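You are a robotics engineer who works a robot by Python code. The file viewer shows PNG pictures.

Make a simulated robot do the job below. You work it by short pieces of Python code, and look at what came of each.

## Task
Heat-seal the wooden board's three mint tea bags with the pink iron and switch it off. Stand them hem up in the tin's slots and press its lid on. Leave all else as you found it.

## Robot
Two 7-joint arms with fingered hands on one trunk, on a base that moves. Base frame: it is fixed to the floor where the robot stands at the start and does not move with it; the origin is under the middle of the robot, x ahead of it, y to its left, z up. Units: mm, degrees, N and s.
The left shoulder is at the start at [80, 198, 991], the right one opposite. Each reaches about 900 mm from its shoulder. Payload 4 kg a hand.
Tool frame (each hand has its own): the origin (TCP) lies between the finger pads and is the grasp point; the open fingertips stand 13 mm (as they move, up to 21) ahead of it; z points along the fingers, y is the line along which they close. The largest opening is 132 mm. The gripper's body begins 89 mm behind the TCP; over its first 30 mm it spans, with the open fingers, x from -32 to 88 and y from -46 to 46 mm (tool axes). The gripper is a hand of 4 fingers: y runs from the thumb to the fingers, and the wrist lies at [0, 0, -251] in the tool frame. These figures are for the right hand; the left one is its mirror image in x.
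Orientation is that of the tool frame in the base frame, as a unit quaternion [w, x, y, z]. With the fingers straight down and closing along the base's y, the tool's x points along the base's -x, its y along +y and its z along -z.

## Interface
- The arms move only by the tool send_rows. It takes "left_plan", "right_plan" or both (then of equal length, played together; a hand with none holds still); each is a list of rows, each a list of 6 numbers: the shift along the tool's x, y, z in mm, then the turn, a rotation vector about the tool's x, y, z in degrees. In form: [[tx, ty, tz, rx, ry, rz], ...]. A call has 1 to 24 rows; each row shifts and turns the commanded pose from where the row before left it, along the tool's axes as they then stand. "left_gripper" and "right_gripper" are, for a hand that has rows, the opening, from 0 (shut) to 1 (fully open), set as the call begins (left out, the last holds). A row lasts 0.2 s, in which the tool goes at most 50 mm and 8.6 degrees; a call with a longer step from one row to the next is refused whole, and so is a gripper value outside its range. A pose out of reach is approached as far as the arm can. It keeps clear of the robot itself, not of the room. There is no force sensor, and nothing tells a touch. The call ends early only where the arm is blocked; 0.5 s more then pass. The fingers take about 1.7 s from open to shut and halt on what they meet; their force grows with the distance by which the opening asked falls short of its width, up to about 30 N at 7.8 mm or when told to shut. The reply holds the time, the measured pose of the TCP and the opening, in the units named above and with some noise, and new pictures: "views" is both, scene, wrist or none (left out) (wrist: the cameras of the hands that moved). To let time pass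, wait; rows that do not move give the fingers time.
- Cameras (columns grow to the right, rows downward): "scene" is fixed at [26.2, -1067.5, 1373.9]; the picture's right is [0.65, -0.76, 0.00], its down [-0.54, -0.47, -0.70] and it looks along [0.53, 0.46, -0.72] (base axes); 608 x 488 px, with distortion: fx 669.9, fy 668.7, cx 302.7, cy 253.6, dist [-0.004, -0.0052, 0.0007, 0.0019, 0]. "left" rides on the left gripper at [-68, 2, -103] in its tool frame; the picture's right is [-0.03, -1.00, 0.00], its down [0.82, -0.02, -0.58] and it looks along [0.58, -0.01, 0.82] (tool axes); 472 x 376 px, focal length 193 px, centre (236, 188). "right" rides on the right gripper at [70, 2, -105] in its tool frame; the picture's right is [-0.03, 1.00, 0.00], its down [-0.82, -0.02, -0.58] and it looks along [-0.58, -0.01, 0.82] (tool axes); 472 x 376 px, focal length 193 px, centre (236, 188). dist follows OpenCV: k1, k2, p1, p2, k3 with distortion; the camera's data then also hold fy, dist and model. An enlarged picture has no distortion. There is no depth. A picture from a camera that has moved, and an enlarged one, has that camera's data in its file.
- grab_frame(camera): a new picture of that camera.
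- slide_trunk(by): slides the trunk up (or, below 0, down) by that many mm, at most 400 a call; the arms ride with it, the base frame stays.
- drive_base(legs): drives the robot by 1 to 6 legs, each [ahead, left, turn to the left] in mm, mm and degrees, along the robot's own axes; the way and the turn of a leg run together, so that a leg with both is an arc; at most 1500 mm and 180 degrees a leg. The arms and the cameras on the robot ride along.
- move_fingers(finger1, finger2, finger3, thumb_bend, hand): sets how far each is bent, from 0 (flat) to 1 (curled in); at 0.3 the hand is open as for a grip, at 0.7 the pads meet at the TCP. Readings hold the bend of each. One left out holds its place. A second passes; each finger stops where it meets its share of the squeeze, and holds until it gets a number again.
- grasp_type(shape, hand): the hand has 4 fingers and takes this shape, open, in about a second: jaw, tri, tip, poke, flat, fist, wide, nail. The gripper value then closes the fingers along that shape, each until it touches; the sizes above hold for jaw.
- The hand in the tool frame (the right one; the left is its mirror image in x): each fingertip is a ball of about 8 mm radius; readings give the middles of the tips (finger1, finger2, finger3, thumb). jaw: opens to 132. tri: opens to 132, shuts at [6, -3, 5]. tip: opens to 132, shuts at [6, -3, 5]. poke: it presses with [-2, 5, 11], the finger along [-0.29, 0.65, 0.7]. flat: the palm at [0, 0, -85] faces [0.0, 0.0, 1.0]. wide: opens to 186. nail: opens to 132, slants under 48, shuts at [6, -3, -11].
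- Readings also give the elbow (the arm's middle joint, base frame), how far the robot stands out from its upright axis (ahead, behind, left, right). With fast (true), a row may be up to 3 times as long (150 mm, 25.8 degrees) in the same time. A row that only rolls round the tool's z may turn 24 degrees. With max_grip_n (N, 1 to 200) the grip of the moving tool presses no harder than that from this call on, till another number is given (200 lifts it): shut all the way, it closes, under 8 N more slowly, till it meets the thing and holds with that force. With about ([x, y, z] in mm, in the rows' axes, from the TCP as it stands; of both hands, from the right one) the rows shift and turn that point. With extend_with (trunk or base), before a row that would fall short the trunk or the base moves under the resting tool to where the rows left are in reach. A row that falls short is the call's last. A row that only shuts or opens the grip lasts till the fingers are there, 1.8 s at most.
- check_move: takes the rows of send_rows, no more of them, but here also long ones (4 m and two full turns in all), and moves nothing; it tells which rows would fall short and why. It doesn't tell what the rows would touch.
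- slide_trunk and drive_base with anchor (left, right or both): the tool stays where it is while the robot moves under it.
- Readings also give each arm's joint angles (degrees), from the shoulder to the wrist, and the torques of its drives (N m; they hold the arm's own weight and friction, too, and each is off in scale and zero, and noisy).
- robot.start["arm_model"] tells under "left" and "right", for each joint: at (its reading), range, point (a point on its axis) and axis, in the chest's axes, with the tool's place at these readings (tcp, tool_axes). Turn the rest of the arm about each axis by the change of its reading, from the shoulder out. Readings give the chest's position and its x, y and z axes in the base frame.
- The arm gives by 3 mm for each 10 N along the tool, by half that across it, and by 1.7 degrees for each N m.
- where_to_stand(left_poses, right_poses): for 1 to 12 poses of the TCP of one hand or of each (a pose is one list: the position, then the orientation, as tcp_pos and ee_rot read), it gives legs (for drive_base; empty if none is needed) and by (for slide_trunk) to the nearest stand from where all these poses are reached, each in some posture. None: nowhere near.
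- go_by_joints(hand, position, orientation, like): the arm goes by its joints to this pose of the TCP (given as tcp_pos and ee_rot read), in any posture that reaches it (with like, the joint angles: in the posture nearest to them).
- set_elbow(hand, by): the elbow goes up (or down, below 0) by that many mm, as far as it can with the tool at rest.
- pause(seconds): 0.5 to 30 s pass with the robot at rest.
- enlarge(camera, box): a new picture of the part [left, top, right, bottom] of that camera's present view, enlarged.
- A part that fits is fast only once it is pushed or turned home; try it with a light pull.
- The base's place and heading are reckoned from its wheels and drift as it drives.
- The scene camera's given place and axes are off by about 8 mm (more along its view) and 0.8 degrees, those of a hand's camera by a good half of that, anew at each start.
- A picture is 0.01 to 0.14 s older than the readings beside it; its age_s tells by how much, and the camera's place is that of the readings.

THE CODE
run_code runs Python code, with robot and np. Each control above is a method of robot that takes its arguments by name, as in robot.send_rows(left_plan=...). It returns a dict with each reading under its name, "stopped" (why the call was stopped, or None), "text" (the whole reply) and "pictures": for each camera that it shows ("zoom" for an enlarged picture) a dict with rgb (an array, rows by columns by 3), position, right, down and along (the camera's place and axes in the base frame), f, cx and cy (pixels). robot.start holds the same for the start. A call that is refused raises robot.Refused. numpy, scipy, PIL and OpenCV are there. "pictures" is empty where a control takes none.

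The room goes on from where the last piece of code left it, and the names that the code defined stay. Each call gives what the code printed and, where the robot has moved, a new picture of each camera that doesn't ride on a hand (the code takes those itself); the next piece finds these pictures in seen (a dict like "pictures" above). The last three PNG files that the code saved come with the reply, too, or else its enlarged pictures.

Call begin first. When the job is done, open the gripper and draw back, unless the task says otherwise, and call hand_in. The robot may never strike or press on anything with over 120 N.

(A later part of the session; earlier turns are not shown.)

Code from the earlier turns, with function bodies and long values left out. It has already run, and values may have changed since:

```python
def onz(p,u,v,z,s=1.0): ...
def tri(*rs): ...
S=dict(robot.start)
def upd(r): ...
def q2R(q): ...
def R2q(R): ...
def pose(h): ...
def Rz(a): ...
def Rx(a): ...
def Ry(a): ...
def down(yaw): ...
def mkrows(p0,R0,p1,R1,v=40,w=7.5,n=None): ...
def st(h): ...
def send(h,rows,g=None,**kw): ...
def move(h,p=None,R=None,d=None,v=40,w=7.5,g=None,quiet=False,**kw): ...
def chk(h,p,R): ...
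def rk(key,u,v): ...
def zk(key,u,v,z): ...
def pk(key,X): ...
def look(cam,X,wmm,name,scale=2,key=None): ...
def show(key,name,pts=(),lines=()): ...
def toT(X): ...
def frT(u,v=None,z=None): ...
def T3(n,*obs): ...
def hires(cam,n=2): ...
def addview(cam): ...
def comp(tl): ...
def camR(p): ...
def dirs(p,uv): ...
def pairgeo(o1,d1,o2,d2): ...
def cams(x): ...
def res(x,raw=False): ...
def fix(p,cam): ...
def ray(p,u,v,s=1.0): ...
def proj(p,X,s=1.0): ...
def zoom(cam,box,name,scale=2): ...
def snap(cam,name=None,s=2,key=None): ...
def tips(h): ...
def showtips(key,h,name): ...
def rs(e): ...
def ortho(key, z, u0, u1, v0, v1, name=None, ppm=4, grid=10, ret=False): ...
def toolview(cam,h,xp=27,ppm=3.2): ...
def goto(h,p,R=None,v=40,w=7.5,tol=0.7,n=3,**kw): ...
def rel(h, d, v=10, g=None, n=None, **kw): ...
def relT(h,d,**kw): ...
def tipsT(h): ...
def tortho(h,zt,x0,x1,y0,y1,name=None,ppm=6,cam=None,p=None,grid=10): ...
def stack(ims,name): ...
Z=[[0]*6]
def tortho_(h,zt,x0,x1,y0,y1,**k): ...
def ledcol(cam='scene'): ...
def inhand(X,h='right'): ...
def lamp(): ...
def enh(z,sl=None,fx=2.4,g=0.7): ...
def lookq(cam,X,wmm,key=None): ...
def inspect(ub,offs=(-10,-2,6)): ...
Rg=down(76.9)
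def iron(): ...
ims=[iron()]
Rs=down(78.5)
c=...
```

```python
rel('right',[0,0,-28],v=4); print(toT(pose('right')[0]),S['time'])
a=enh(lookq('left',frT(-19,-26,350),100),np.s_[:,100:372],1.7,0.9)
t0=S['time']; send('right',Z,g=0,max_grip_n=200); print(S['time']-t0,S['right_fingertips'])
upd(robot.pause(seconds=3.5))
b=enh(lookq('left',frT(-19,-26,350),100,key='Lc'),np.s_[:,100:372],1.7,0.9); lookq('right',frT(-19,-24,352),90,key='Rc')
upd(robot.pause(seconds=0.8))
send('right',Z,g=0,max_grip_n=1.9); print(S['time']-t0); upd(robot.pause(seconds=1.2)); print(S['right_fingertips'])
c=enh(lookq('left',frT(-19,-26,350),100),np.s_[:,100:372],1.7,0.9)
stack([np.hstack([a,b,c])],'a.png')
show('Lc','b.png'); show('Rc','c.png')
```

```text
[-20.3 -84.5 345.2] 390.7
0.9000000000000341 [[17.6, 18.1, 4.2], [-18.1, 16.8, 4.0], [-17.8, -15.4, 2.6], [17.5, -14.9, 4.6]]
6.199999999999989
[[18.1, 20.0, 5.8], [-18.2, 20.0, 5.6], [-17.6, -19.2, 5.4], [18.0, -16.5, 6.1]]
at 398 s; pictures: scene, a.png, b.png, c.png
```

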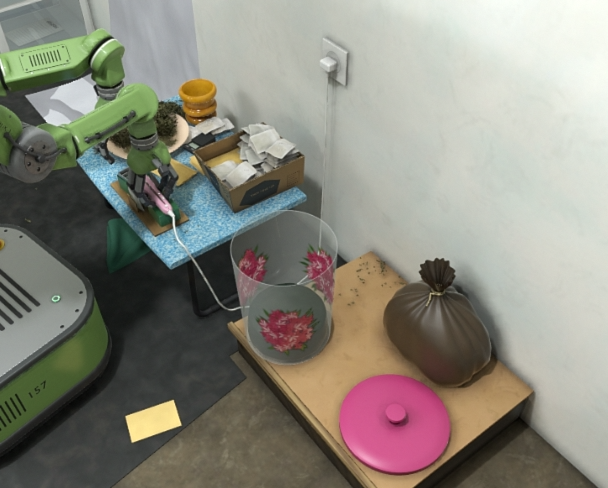

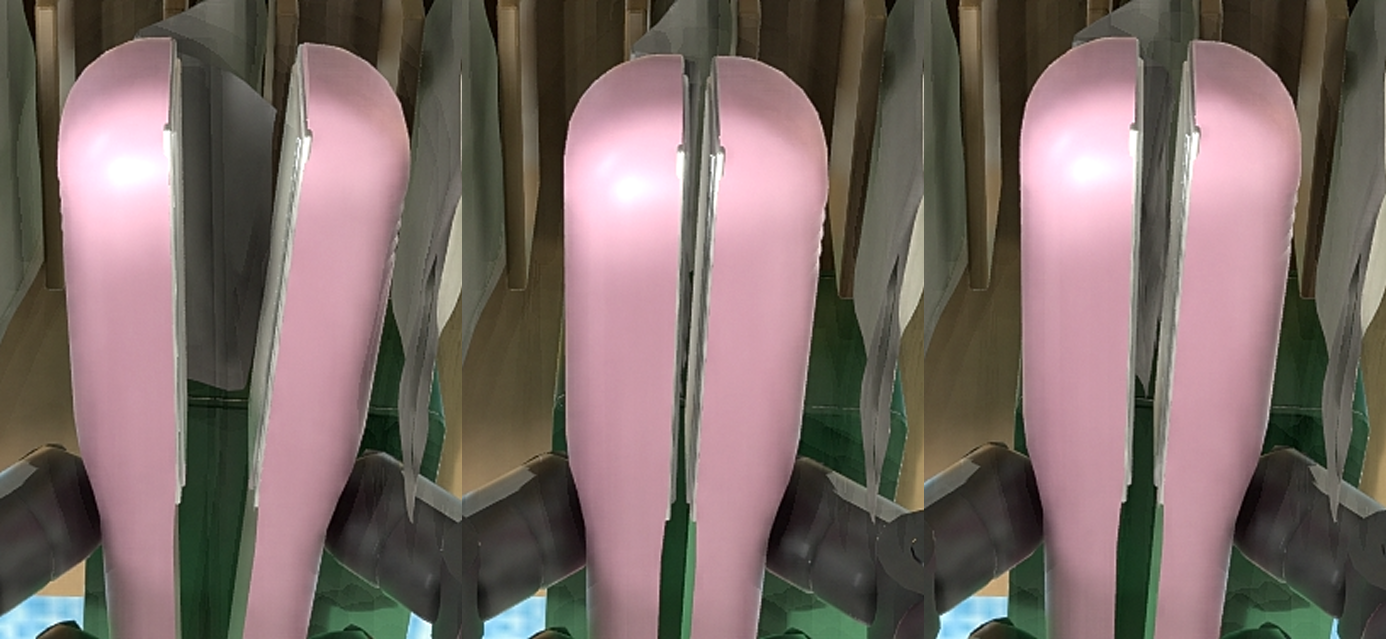

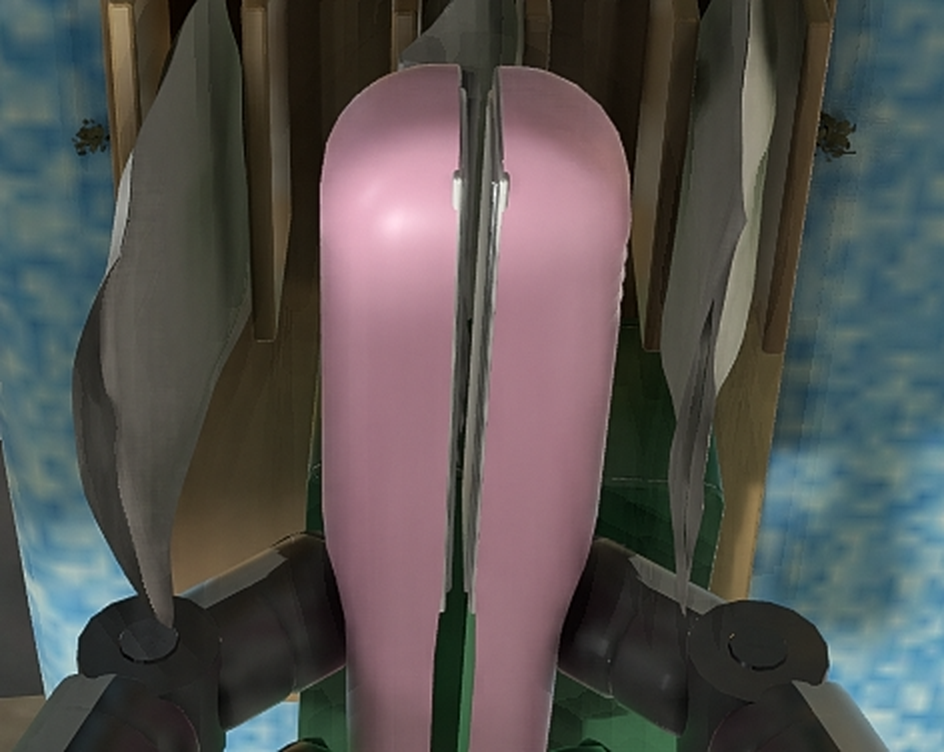

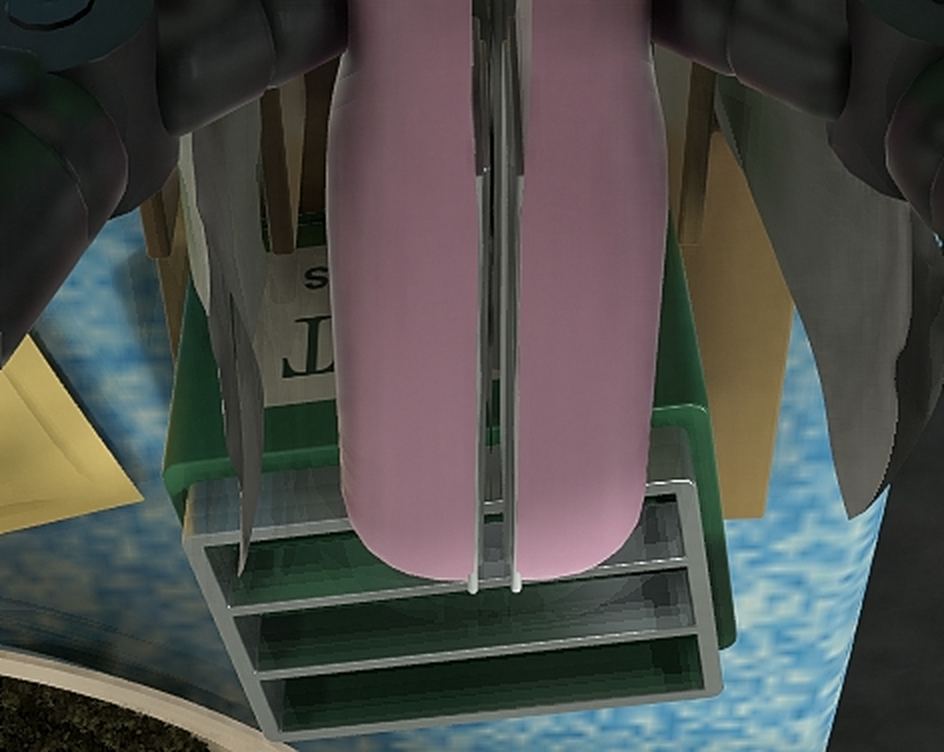

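```python
send('right',Z,g=0,max_grip_n=1.7); upd(robot.pause(seconds=1.0))
a=enh(lookq('left',frT(-19,-26,350),100),np.s_[:,100:372],1.7,0.9)
rel('right',[0,0,15],v=3)
b=enh(lookq('left',frT(-19,-26,350),100),np.s_[:,100:372],1.7,0.9)
rel('right',[0,0,22],v=5)
c=enh(lookq('left',frT(-19,-26,350),100),np.s_[:,100:372],1.7,0.9)
send('right',Z,g=0,max_grip_n=10)
stack([np.hstack([a,b,c])],'a.png')
move('right',p=frT(45,-190,400),v=14)
z=lookq('scene',frT(-20,-24,335),100,key='S'); stack([enh(z,np.s_[110:380,140:470],fx=3.4,g=1)],'b.png')
look('left',frT(-19,-26,345),100,'c.png',key='L')
```

```text
right t=405.8 p [ 735.6 -132.2  401.2] z [-0.013, -0.0, -1.0] yaw 78.4 open 17.8 J [5.5, 4.9, 19.9, 65.5, 144.2, 110.5, -29.7]
at 406 s; pictures: scene, a.png, b.png, c.png
```

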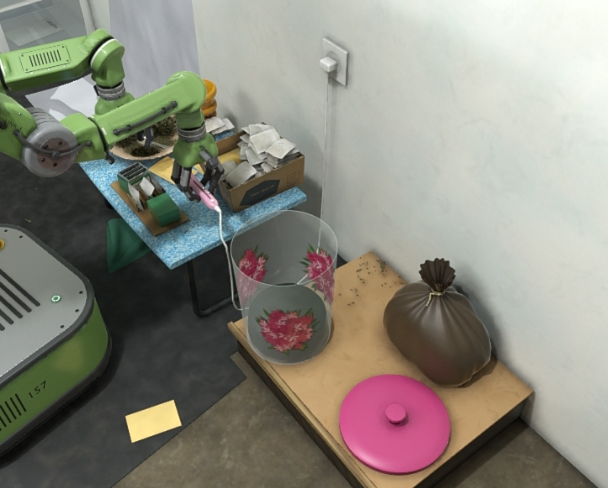

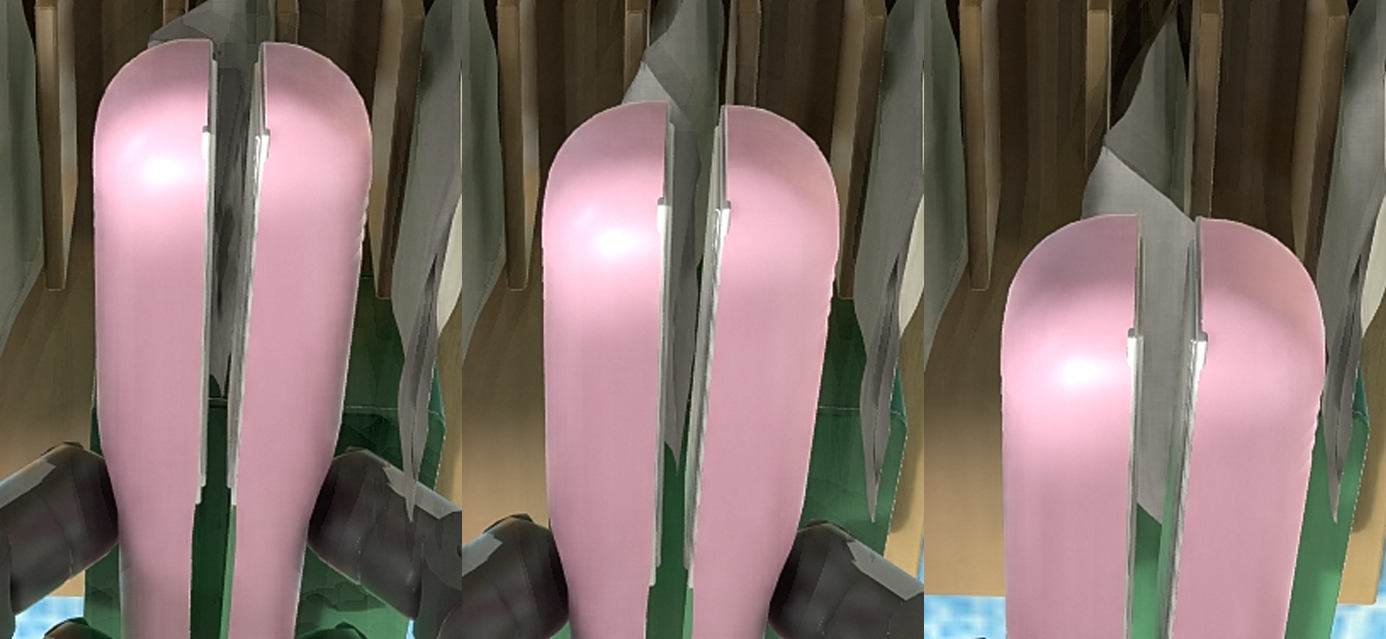

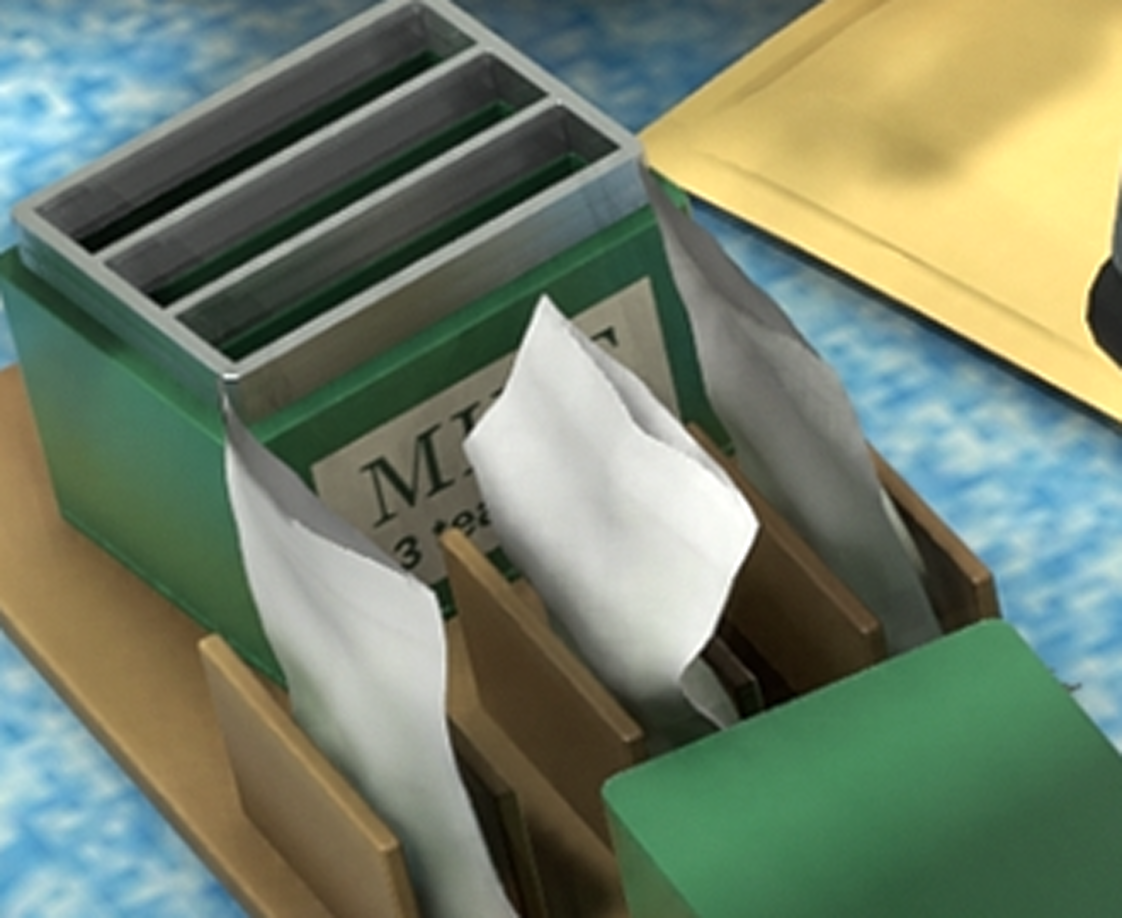

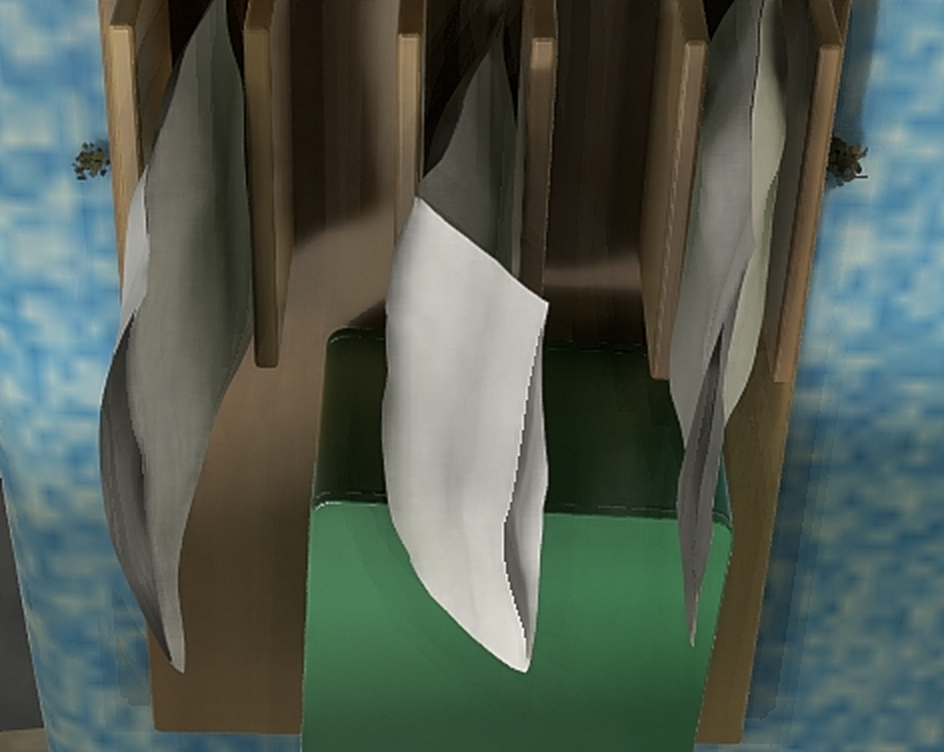

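```python
def tq(h): return np.array(S[h+'_joint torques'][1:4])
def touch(h,zmin,step=1.0,thr=1.3,d=(0,0,-1)):
    base=None; hist=[]
    for i in range(40):
        rel(h,np.array(d)*step); s=tq(h).sum(); hist.append((round(pose(h)[0][2],1),round(s,1)))
        if base is None: base=s
        if s<base-thr or pose(h)[0][2]<=zmin: break
        base=0.7*base+0.3*s if s>base else base
    print(hist)
stack([iron()],'a.png')
goto('right',frT(47,-172,312),down(78.5),v=12,n=1)
rel('right',[0,0,-6],v=3)
touch('right',295,step=1.5,thr=1.6)
send('right',Z,g=0,max_grip_n=2); send('right',Z*2,g=0.33)
rel('right',[0,0,36],v=9)
stack([tortho_('right',pose('right')[0][2]-299,-100,80,-30,30,ppm=5)],'b.png'); st('right')
rel('right',[0,0,80],v=25)
move('right',p=frT(20,-230,450))
move('left',p=frT(5,-50,400),R=down(78.5),g=1)
look('left',frT(-8,-26,350),90,'c.png',key='L')
```

```text
right t=408.7 p [ 742.9 -113.2  313. ] z [-0.001, 0.004, -1.0] yaw 78.6 open 17.8 J [3.1, 16.5, 6.2, 49.8, 155.3, 86.0, -16.7]
   err [ 1.1 -0.3  1. ] T [  48.2 -172.1  313. ]
[(np.float64(304.8), np.float64(27.9)), (np.float64(303.5), np.float64(28.5)), (np.float64(302.6), np.float64(28.4)), (np.float64(300.5), np.float64(28.8)), (np.float64(298.7), np.float64(28.4)), (np.float64(298.4), np.float64(28.4)), (np.float64(296.0), np.float64(28.4)), (np.float64(295.0), np.float64(28.5))]
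right t=417.2 p [ 741.3 -113.1  330.6] z [0.0, 0.003, -1.0] yaw 78.6 open 44.4 J [3.2, 13.2, 9.4, 54.1, 153.1, 91.3, -18.8]
right t=419.4 p [ 705.3 -163.5  451.5] z [0.002, 0.007, -1.0] yaw 78.6 open 44.4 J [11.0, -5.3, 29.9, 75.2, 137.4, 123.6, -42.3]
left t=420.9 p [725.3  16.8 402.5] z [-0.005, -0.004, -1.0] yaw 78.1 open 131.0 J [-35.0, 26.3, 8.8, 48.4, 149.4, 100.4, -8.1]
  POS ERR [0.4 1.8 2.5]
at 421 s; pictures: scene, a.png, b.png, c.png
```

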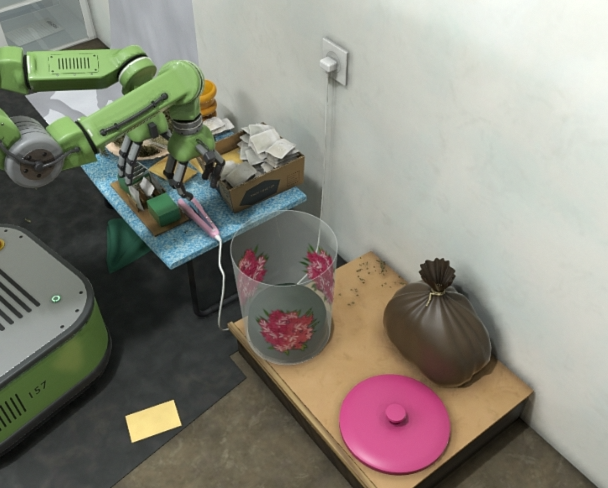

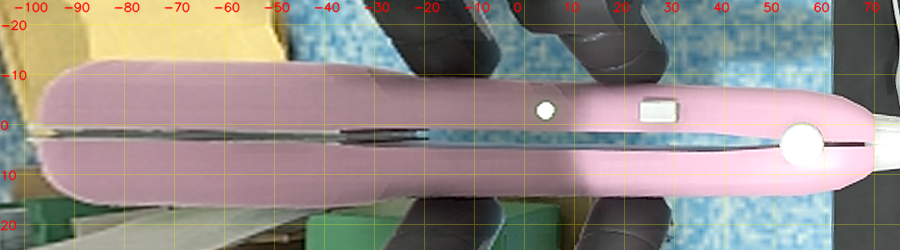

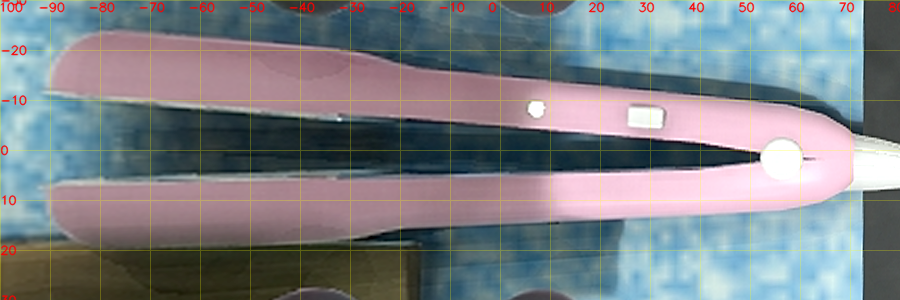

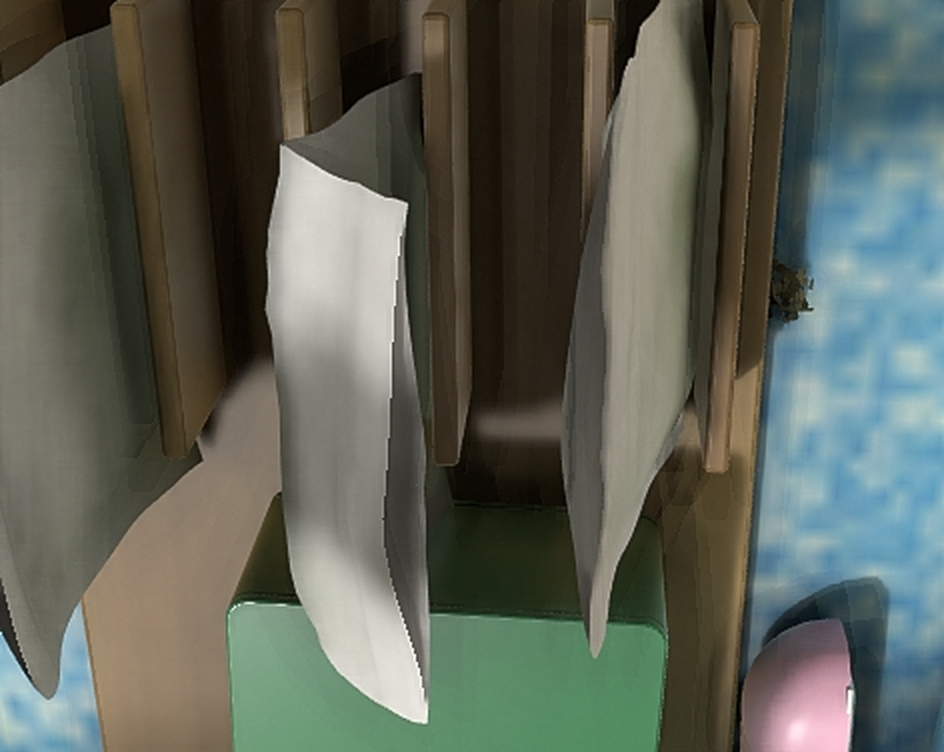

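```python
move('left',p=frT(-30,-20,415),R=down(78.5),quiet=True)
move('left',p=frT(-30,-25,400),R=down(168.5),g=0.52)
print(S['left_opening'])
look('left',frT(0,-28,345),95,'a.png',key='L2')
look('scene',frT(-10,-24,335),110,'b.png',scale=1.6,key='S')
Rt=Rz(-11.5)@Ry(14)@down(180)
goto('left',frT(5,-25,378)-Rt@np.array([-18,0,5]),Rt,v=15,n=1)
look('left',frT(3,-26,350),85,'c.png',key='L')
```

```text
left t=424.6 p [695.8  46.1 398.9] z [-0.002, 0.002, -1.0] yaw 168.9 open 68.7 J [-34.3, 17.0, 9.2, 62.0, 145.9, 107.0, 79.0]
68.7
  POS ERR [-14.3   3.5   3.9]
left t=426.1 p [734.2  39.2 382.4] z [-0.175, 0.034, -0.984] yaw 168.4 open 68.7 J [-30.9, 53.3, -8.6, 19.4, 157.9, 87.4, 82.3]
   err [-14.    3.4   3.9] T [  9.3 -24.4 382.4]
at 426 s; pictures: scene, a.png, b.png, c.png
```

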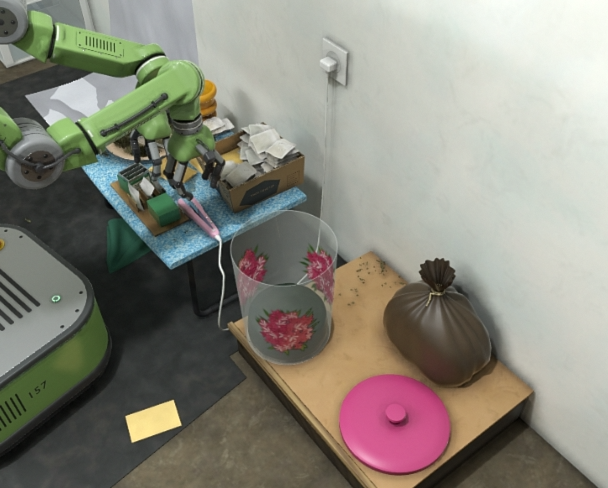

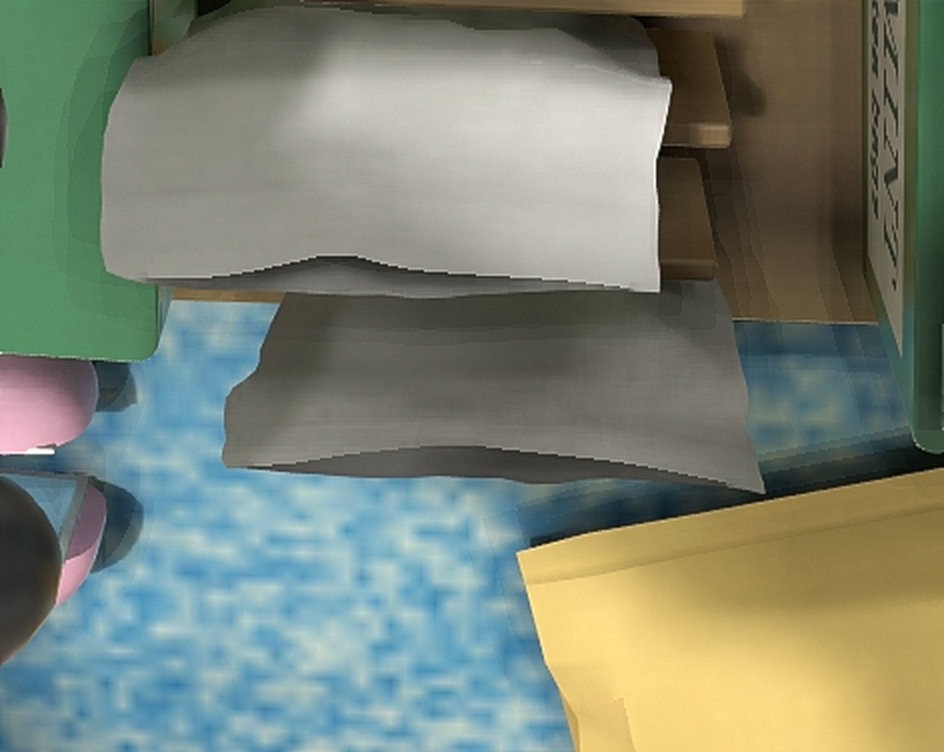

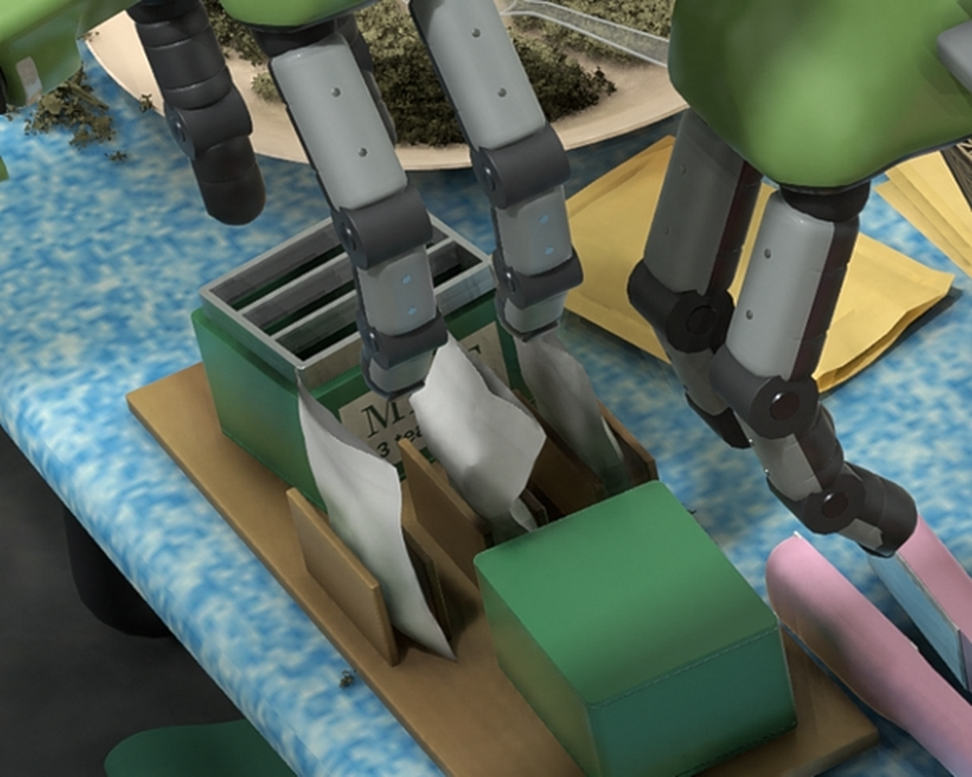

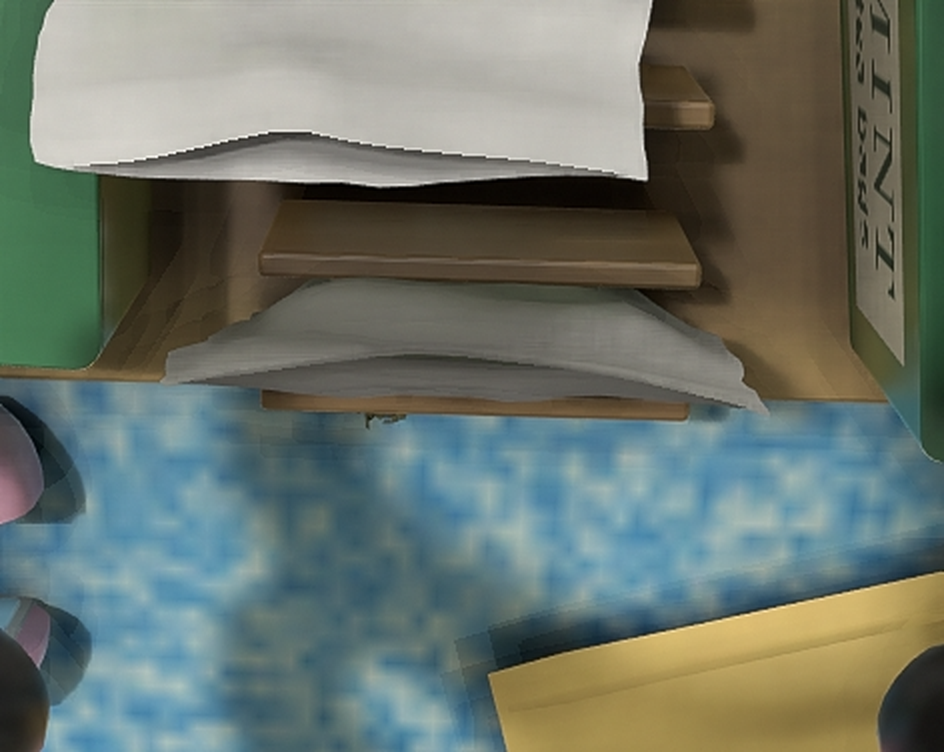

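```python
T3('b3 L',('L2',765,493),('L',770,414)); T3('b3 R',('L2',224,466),('L',161,383))
T3('b2 L',('L2',660,292),('L',648,181)); T3('b2 R',('L2',106,273),('L',35,161))
rel('left',[0,0,15])
upd(robot.slide_trunk(by=-70,anchor='both')); st('left'); st('right'); print(S['chest position'])
Rt=Rz(-11.5)@Ry(15)@down(180)
goto('left',frT(5,-25,376)-Rt@np.array([-18,0,5]),Rt,v=15,n=2)
look('left',frT(3,-26,350),85,'c.png',key='L')
print(tipsT('left'))
```

```text
b3 L [732.8  64.2 359.4] T [  2.9  -0.2 359.4] [0.6, 0.6]
b3 R [720.5  13.7 360.5] T [  1.  -52.2 360.5] [0.6, 0.6]
b2 L [712.5  56.9 353.4] T [-15.5 -11.4 353.4] [0.6, 0.6]
b2 R [701.7   6.5 354.3] T [-16.1 -62.9 354.3] [0.5, 0.5]
left t=428.6 p [733.9  37.3 399.9] z [-0.175, 0.034, -0.984] yaw 168.4 open 68.7 J [-30.9, 35.4, 3.3, 52.0, 139.7, 124.7, 65.8]
right t=428.6 p [ 705.  -163.3  451.9] z [-0.001, 0.004, -1.0] yaw 78.6 open 44.4 J [10.9, -5.8, 34.6, 81.8, 123.7, 143.4, -55.7]
[238.2, 105.1, 926.9]
left t=430.6 p [748.8  36.4 374.9] z [-0.25, 0.05, -0.967] yaw 168.1 open 68.7 J [-29.7, 55.2, -8.1, 26.6, 150.9, 106.2, 73.2]
   err [ 0.6  0.6 -1.3] T [ 24.1 -24.3 374.9]
[[  5.7 -65.9 374.3]
 [ 40.4 -66.  365.6]
 [ 40.1  17.6 365.3]
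 [  5.5  17.7 373.5]]
at 431 s; pictures: scene, c.png
```

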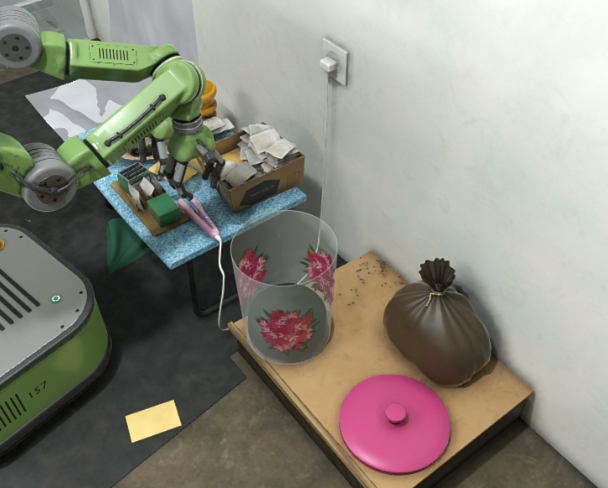

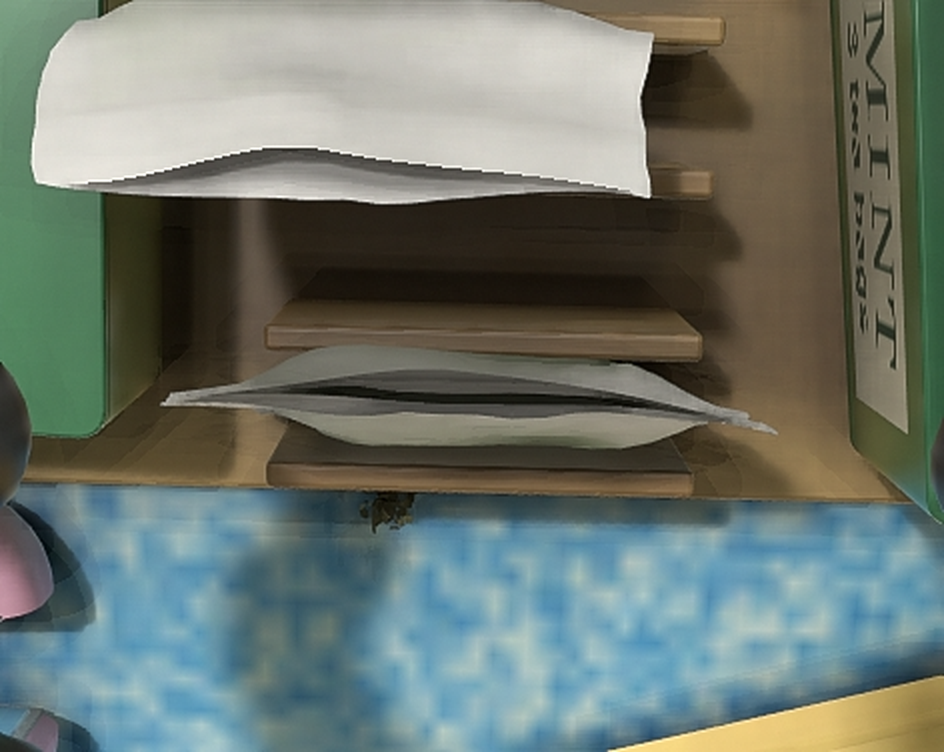

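```python
a=toT(zk('L',172,398,348)); b=toT(zk('L',750,419,346)); print(a,b)
dy=np.degrees(np.arctan2(b[0]-a[0],b[1]-a[1])); print(dy)
Rt=Rz(-11.5-dy)@Ry(15)@down(180)
m=(a+b)/2; m[2]=346
goto('left',frT(m)-Rt@np.array([-18,0,5]),Rt,v=6,n=2); print(tipsT('left'))
ims=[]
def mouth(): return enh(lookq('left',frT(m),80),np.s_[128:248,:],2.2,0.8)
ims.append(mouth())
for g in (0.41,0.385,0.36):
    send('left',Z*2,g=g); upd(robot.pause(seconds=0.5)); print(S['left_opening'],S['left_fingertips']); ims.append(mouth())
stack(ims,'a.png')
```

```text
[  5.2 -53.6 348. ] [  6.4  -0.4 346. ]
1.2893236553004135
  POS ERR [-1.3  1.1 23.4]
left t=432.3 p [746.4  35.1 366.9] z [-0.25, 0.05, -0.967] yaw 168.2 open 68.7 J [-29.8, 61.8, -11.5, 16.7, 155.2, 97.1, 76.9]
   err [-2.1  1.8 20.7] T [ 22.  -26.  366.9]
[[  3.6 -67.7 366.3]
 [ 38.4 -67.7 357.6]
 [ 37.9  15.9 357.3]
 [  3.3  15.9 365.5]]
55.3 [[-18.2, 34.5, 5.7], [17.7, 35.9, 4.5], [18.3, -34.9, 5.1], [-17.8, -34.5, 5.1]]
50.6 [[-17.8, 33.0, 4.8], [17.5, 35.3, 5.0], [18.4, -33.0, 5.5], [-18.5, -34.4, 5.3]]
47.6 [[-18.3, 31.5, 5.0], [18.2, 30.7, 5.7], [17.9, -32.1, 4.1], [-18.8, -31.4, 4.9]]
at 437 s; pictures: scene, a.png
```

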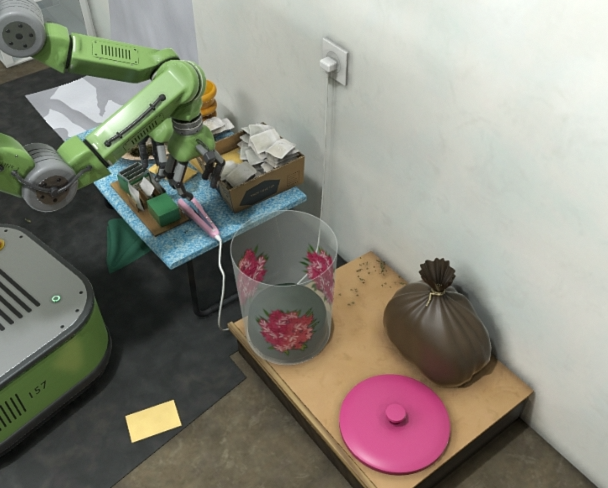

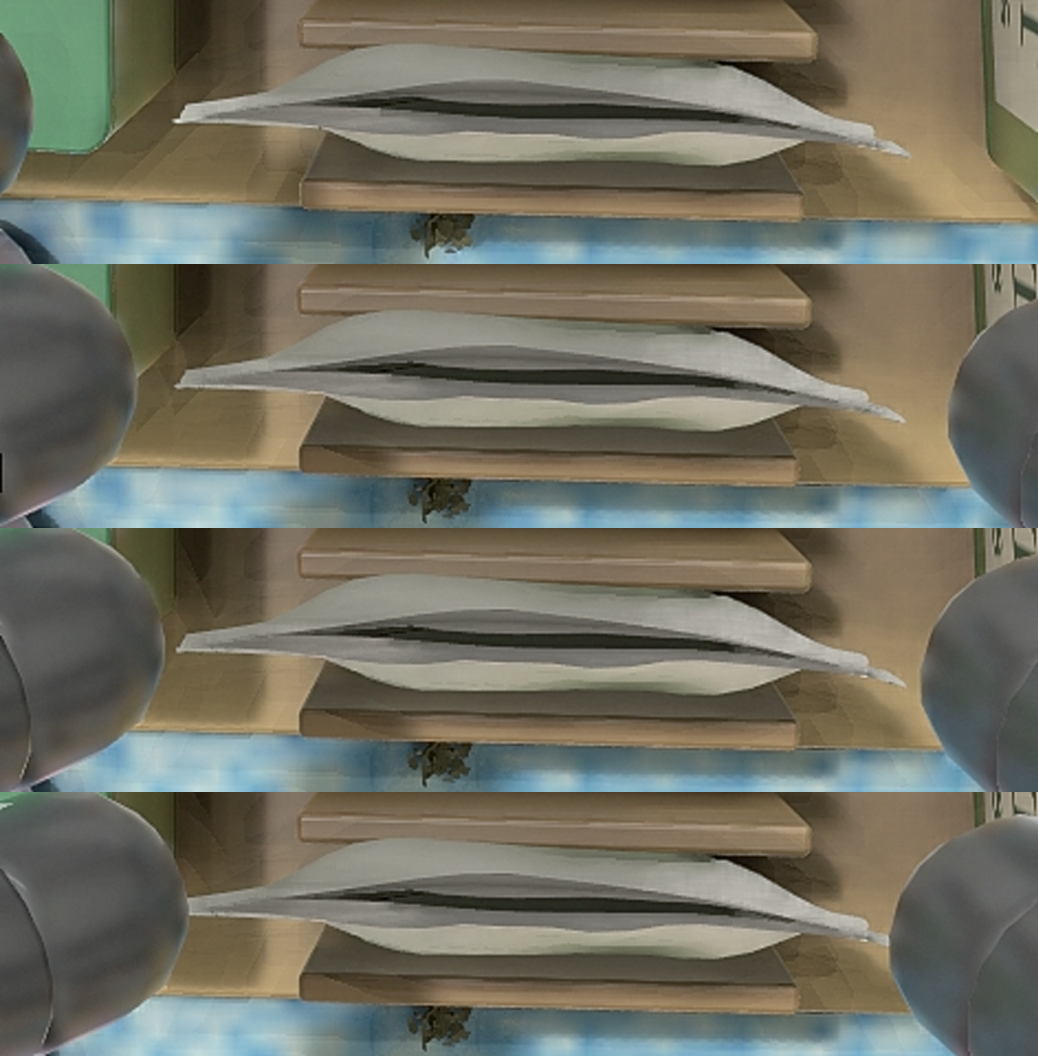

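```python
send('left',Z*2,g=0.5); rel('left',[0,0,12])
upd(robot.slide_trunk(by=-50,anchor='left')); st('left'); st('right'); print(S['chest position'])
goto('left',frT(m)+[0,0,24]-Rt@np.array([-18,0,5]),Rt,v=6,n=2)
goto('left',frT(m)-Rt@np.array([-18,0,5]),Rt,v=6,n=2); print(tipsT('left'))
ims=[mouth()]
if abs(tipsT('left')[0][2]-346)<3:
  for g in (0.41,0.385,0.36):
    send('left',Z*2,g=g); upd(robot.pause(seconds=0.5)); print(S['left_opening'],S['left_fingertips']); ims.append(mouth())
stack(ims,'a.png')
```

```text
left t=439.9 p [745.5  35.2 379.1] z [-0.252, 0.048, -0.966] yaw 168.1 open 65.3 J [-29.8, 44.6, -0.1, 44.9, 137.9, 129.8, 61.4]
right t=439.9 p [ 704.8 -163.6  401.3] z [-0.001, 0.004, -1.0] yaw 78.6 open 44.4 J [10.9, -5.7, 34.6, 81.9, 123.6, 143.5, -55.9]
[238.8, 105.7, 877.7]
left t=441.5 p [748.7  32.  370.3] z [-0.251, 0.062, -0.966] yaw 167.2 open 65.3 J [-30.2, 48.7, -3.3, 40.0, 141.2, 123.7, 64.4]
   err [ 0.2 -1.3  0.1] T [ 24.9 -28.6 370.3]
left t=444.0 p [749.3  32.7 345.8] z [-0.252, 0.066, -0.965] yaw 167.3 open 65.3 J [-30.2, 53.2, -7.6, 33.7, 146.0, 115.0, 69.1]
   err [ 0.8 -0.6 -0.4] T [ 25.4 -27.8 345.8]
[[  5.7 -67.1 344.9]
 [ 41.4 -68.5 335.8]
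 [ 41.9  13.2 336.3]
 [  7.8  13.1 346. ]]
53.8 [[-18.1, 34.5, 5.6], [18.1, 34.5, 4.7], [18.5, -35.6, 5.0], [-18.2, -34.9, 4.9]]
34.8 [[-17.9, 24.5, 5.5], [17.5, 24.3, 5.3], [18.3, -24.3, 5.5], [-17.9, -24.8, 5.5]]
46.5 [[-18.7, 30.9, 6.0], [18.2, 31.8, 4.6], [18.3, -32.7, 5.2], [-17.4, -30.8, 5.3]]
at 450 s; pictures: scene, a.png
```

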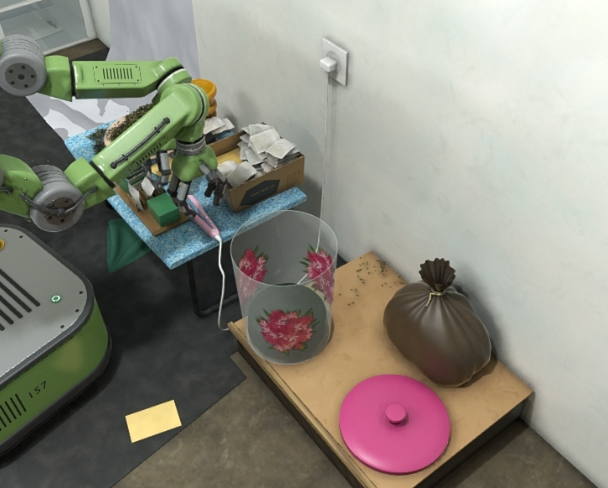

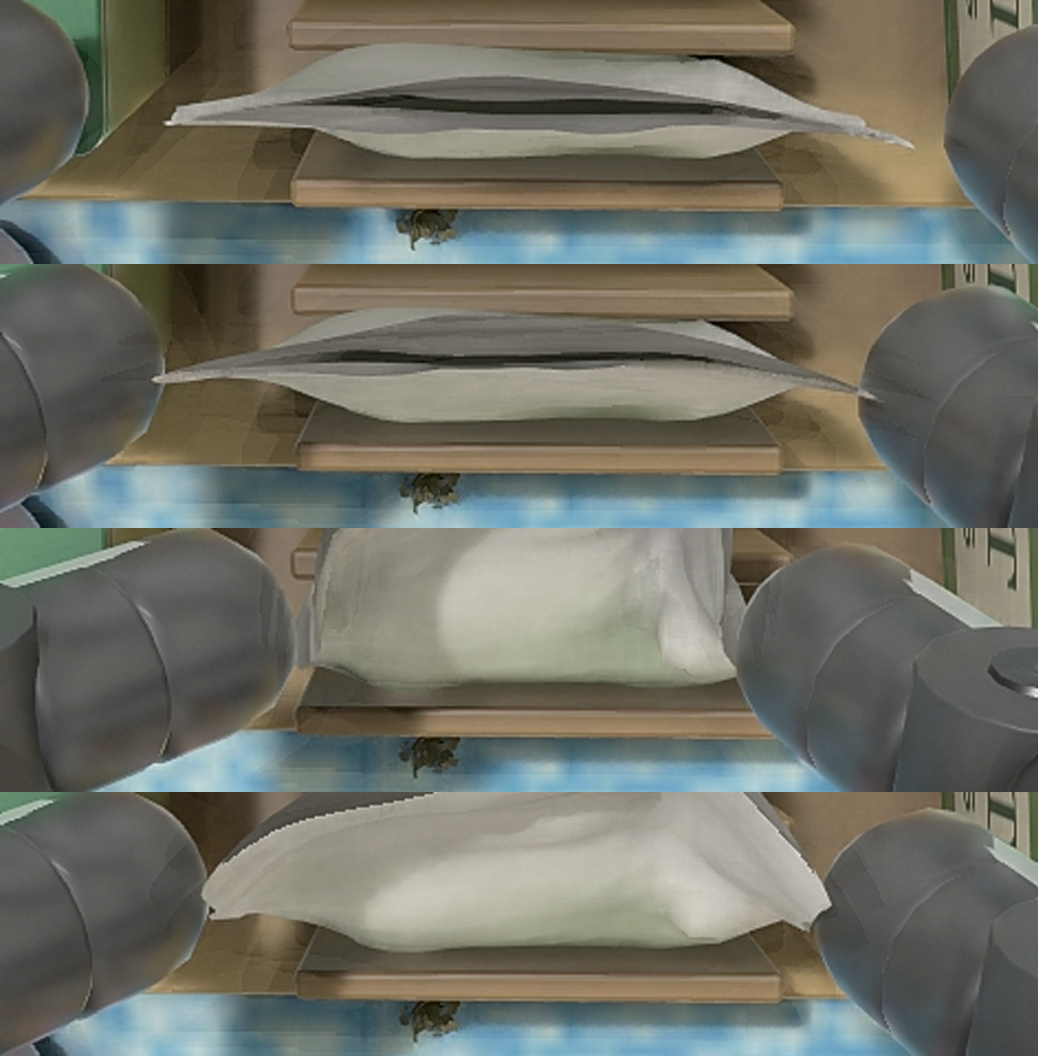

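```python
a=enh(lookq('left',frT(m+[-8,0,0]),90),np.s_[60:300,:],2.2,0.8)
send('left',Z*2,g=0.5,max_grip_n=200); upd(robot.pause(seconds=1))
b=enh(lookq('left',frT(m+[-8,0,0]),90),np.s_[60:300,:],2.2,0.8)
stack([a,b],'a.png')
rel('left',[0,0,40],v=10)
move('left',p=frT(-15,-60,400),R=down(78.5),g=1)
look('left',frT(-8,-28,350),95,'b.png',key='L')
```

```text
left t=456.4 p [703.5   9.2 401.5] z [-0.003, -0.003, -1.0] yaw 78.4 open 132.1 J [-37.3, 16.7, 21.6, 66.0, 132.2, 131.4, -22.4]
at 456 s; pictures: scene, a.png, b.png
```

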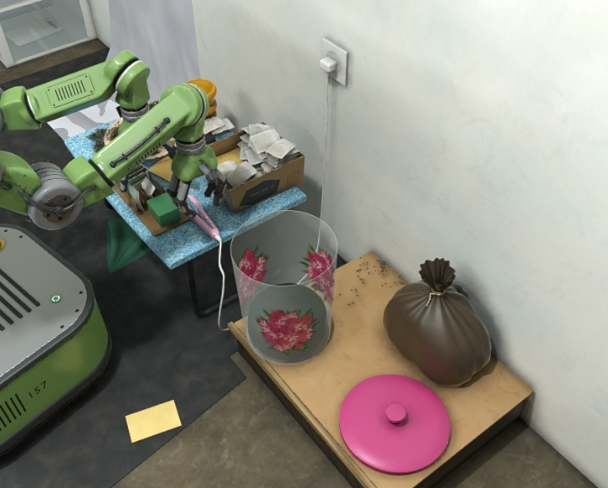

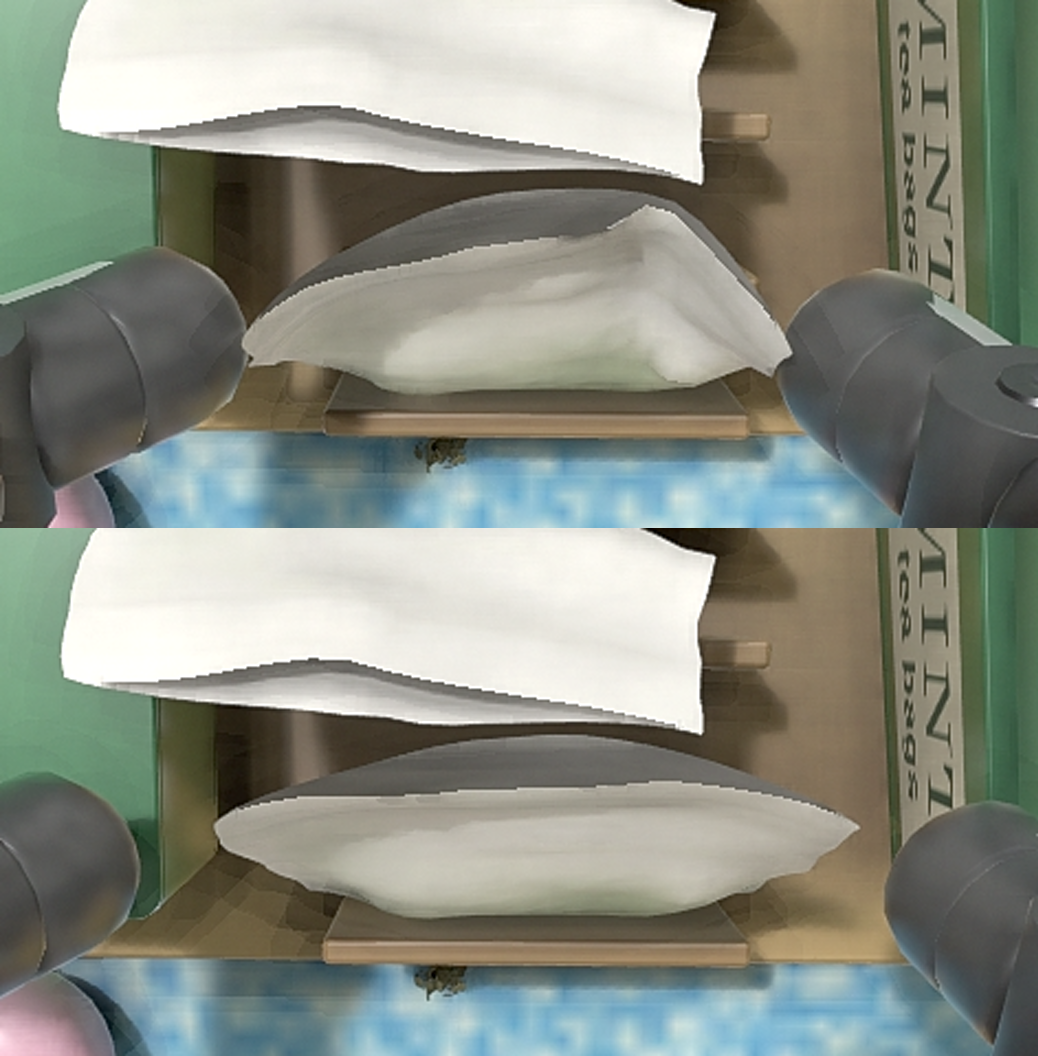

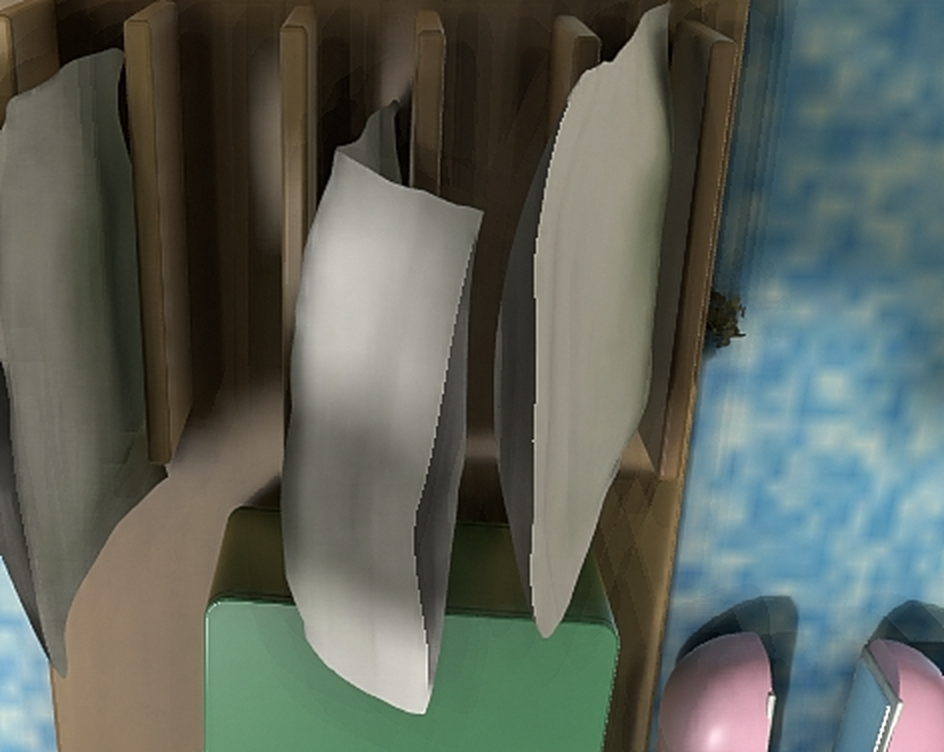

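```python
def mouthviews(X,cus,sl=np.s_[128:248,:]):
    ims=[]
    for cu in cus:
        # left camera (yaw 168.5) placed at table-u = cu
        move('left',p=frT(cu+76,X[1],385),R=down(168.5),quiet=True)
        ims.append(enh(lookq('left',frT(X),70),sl,2.2,0.75))
    return ims
move('left',p=frT(-5,-28,400),R=down(168.5),quiet=True)
stack(mouthviews([-4,-27,352],(-45,-60,-75,-90)),'a.png')
stack(mouthviews([-56,-34,352],(-100,-85,-72,-60)),'b.png')
```

```text
at 464 s; pictures: scene, a.png, b.png
```

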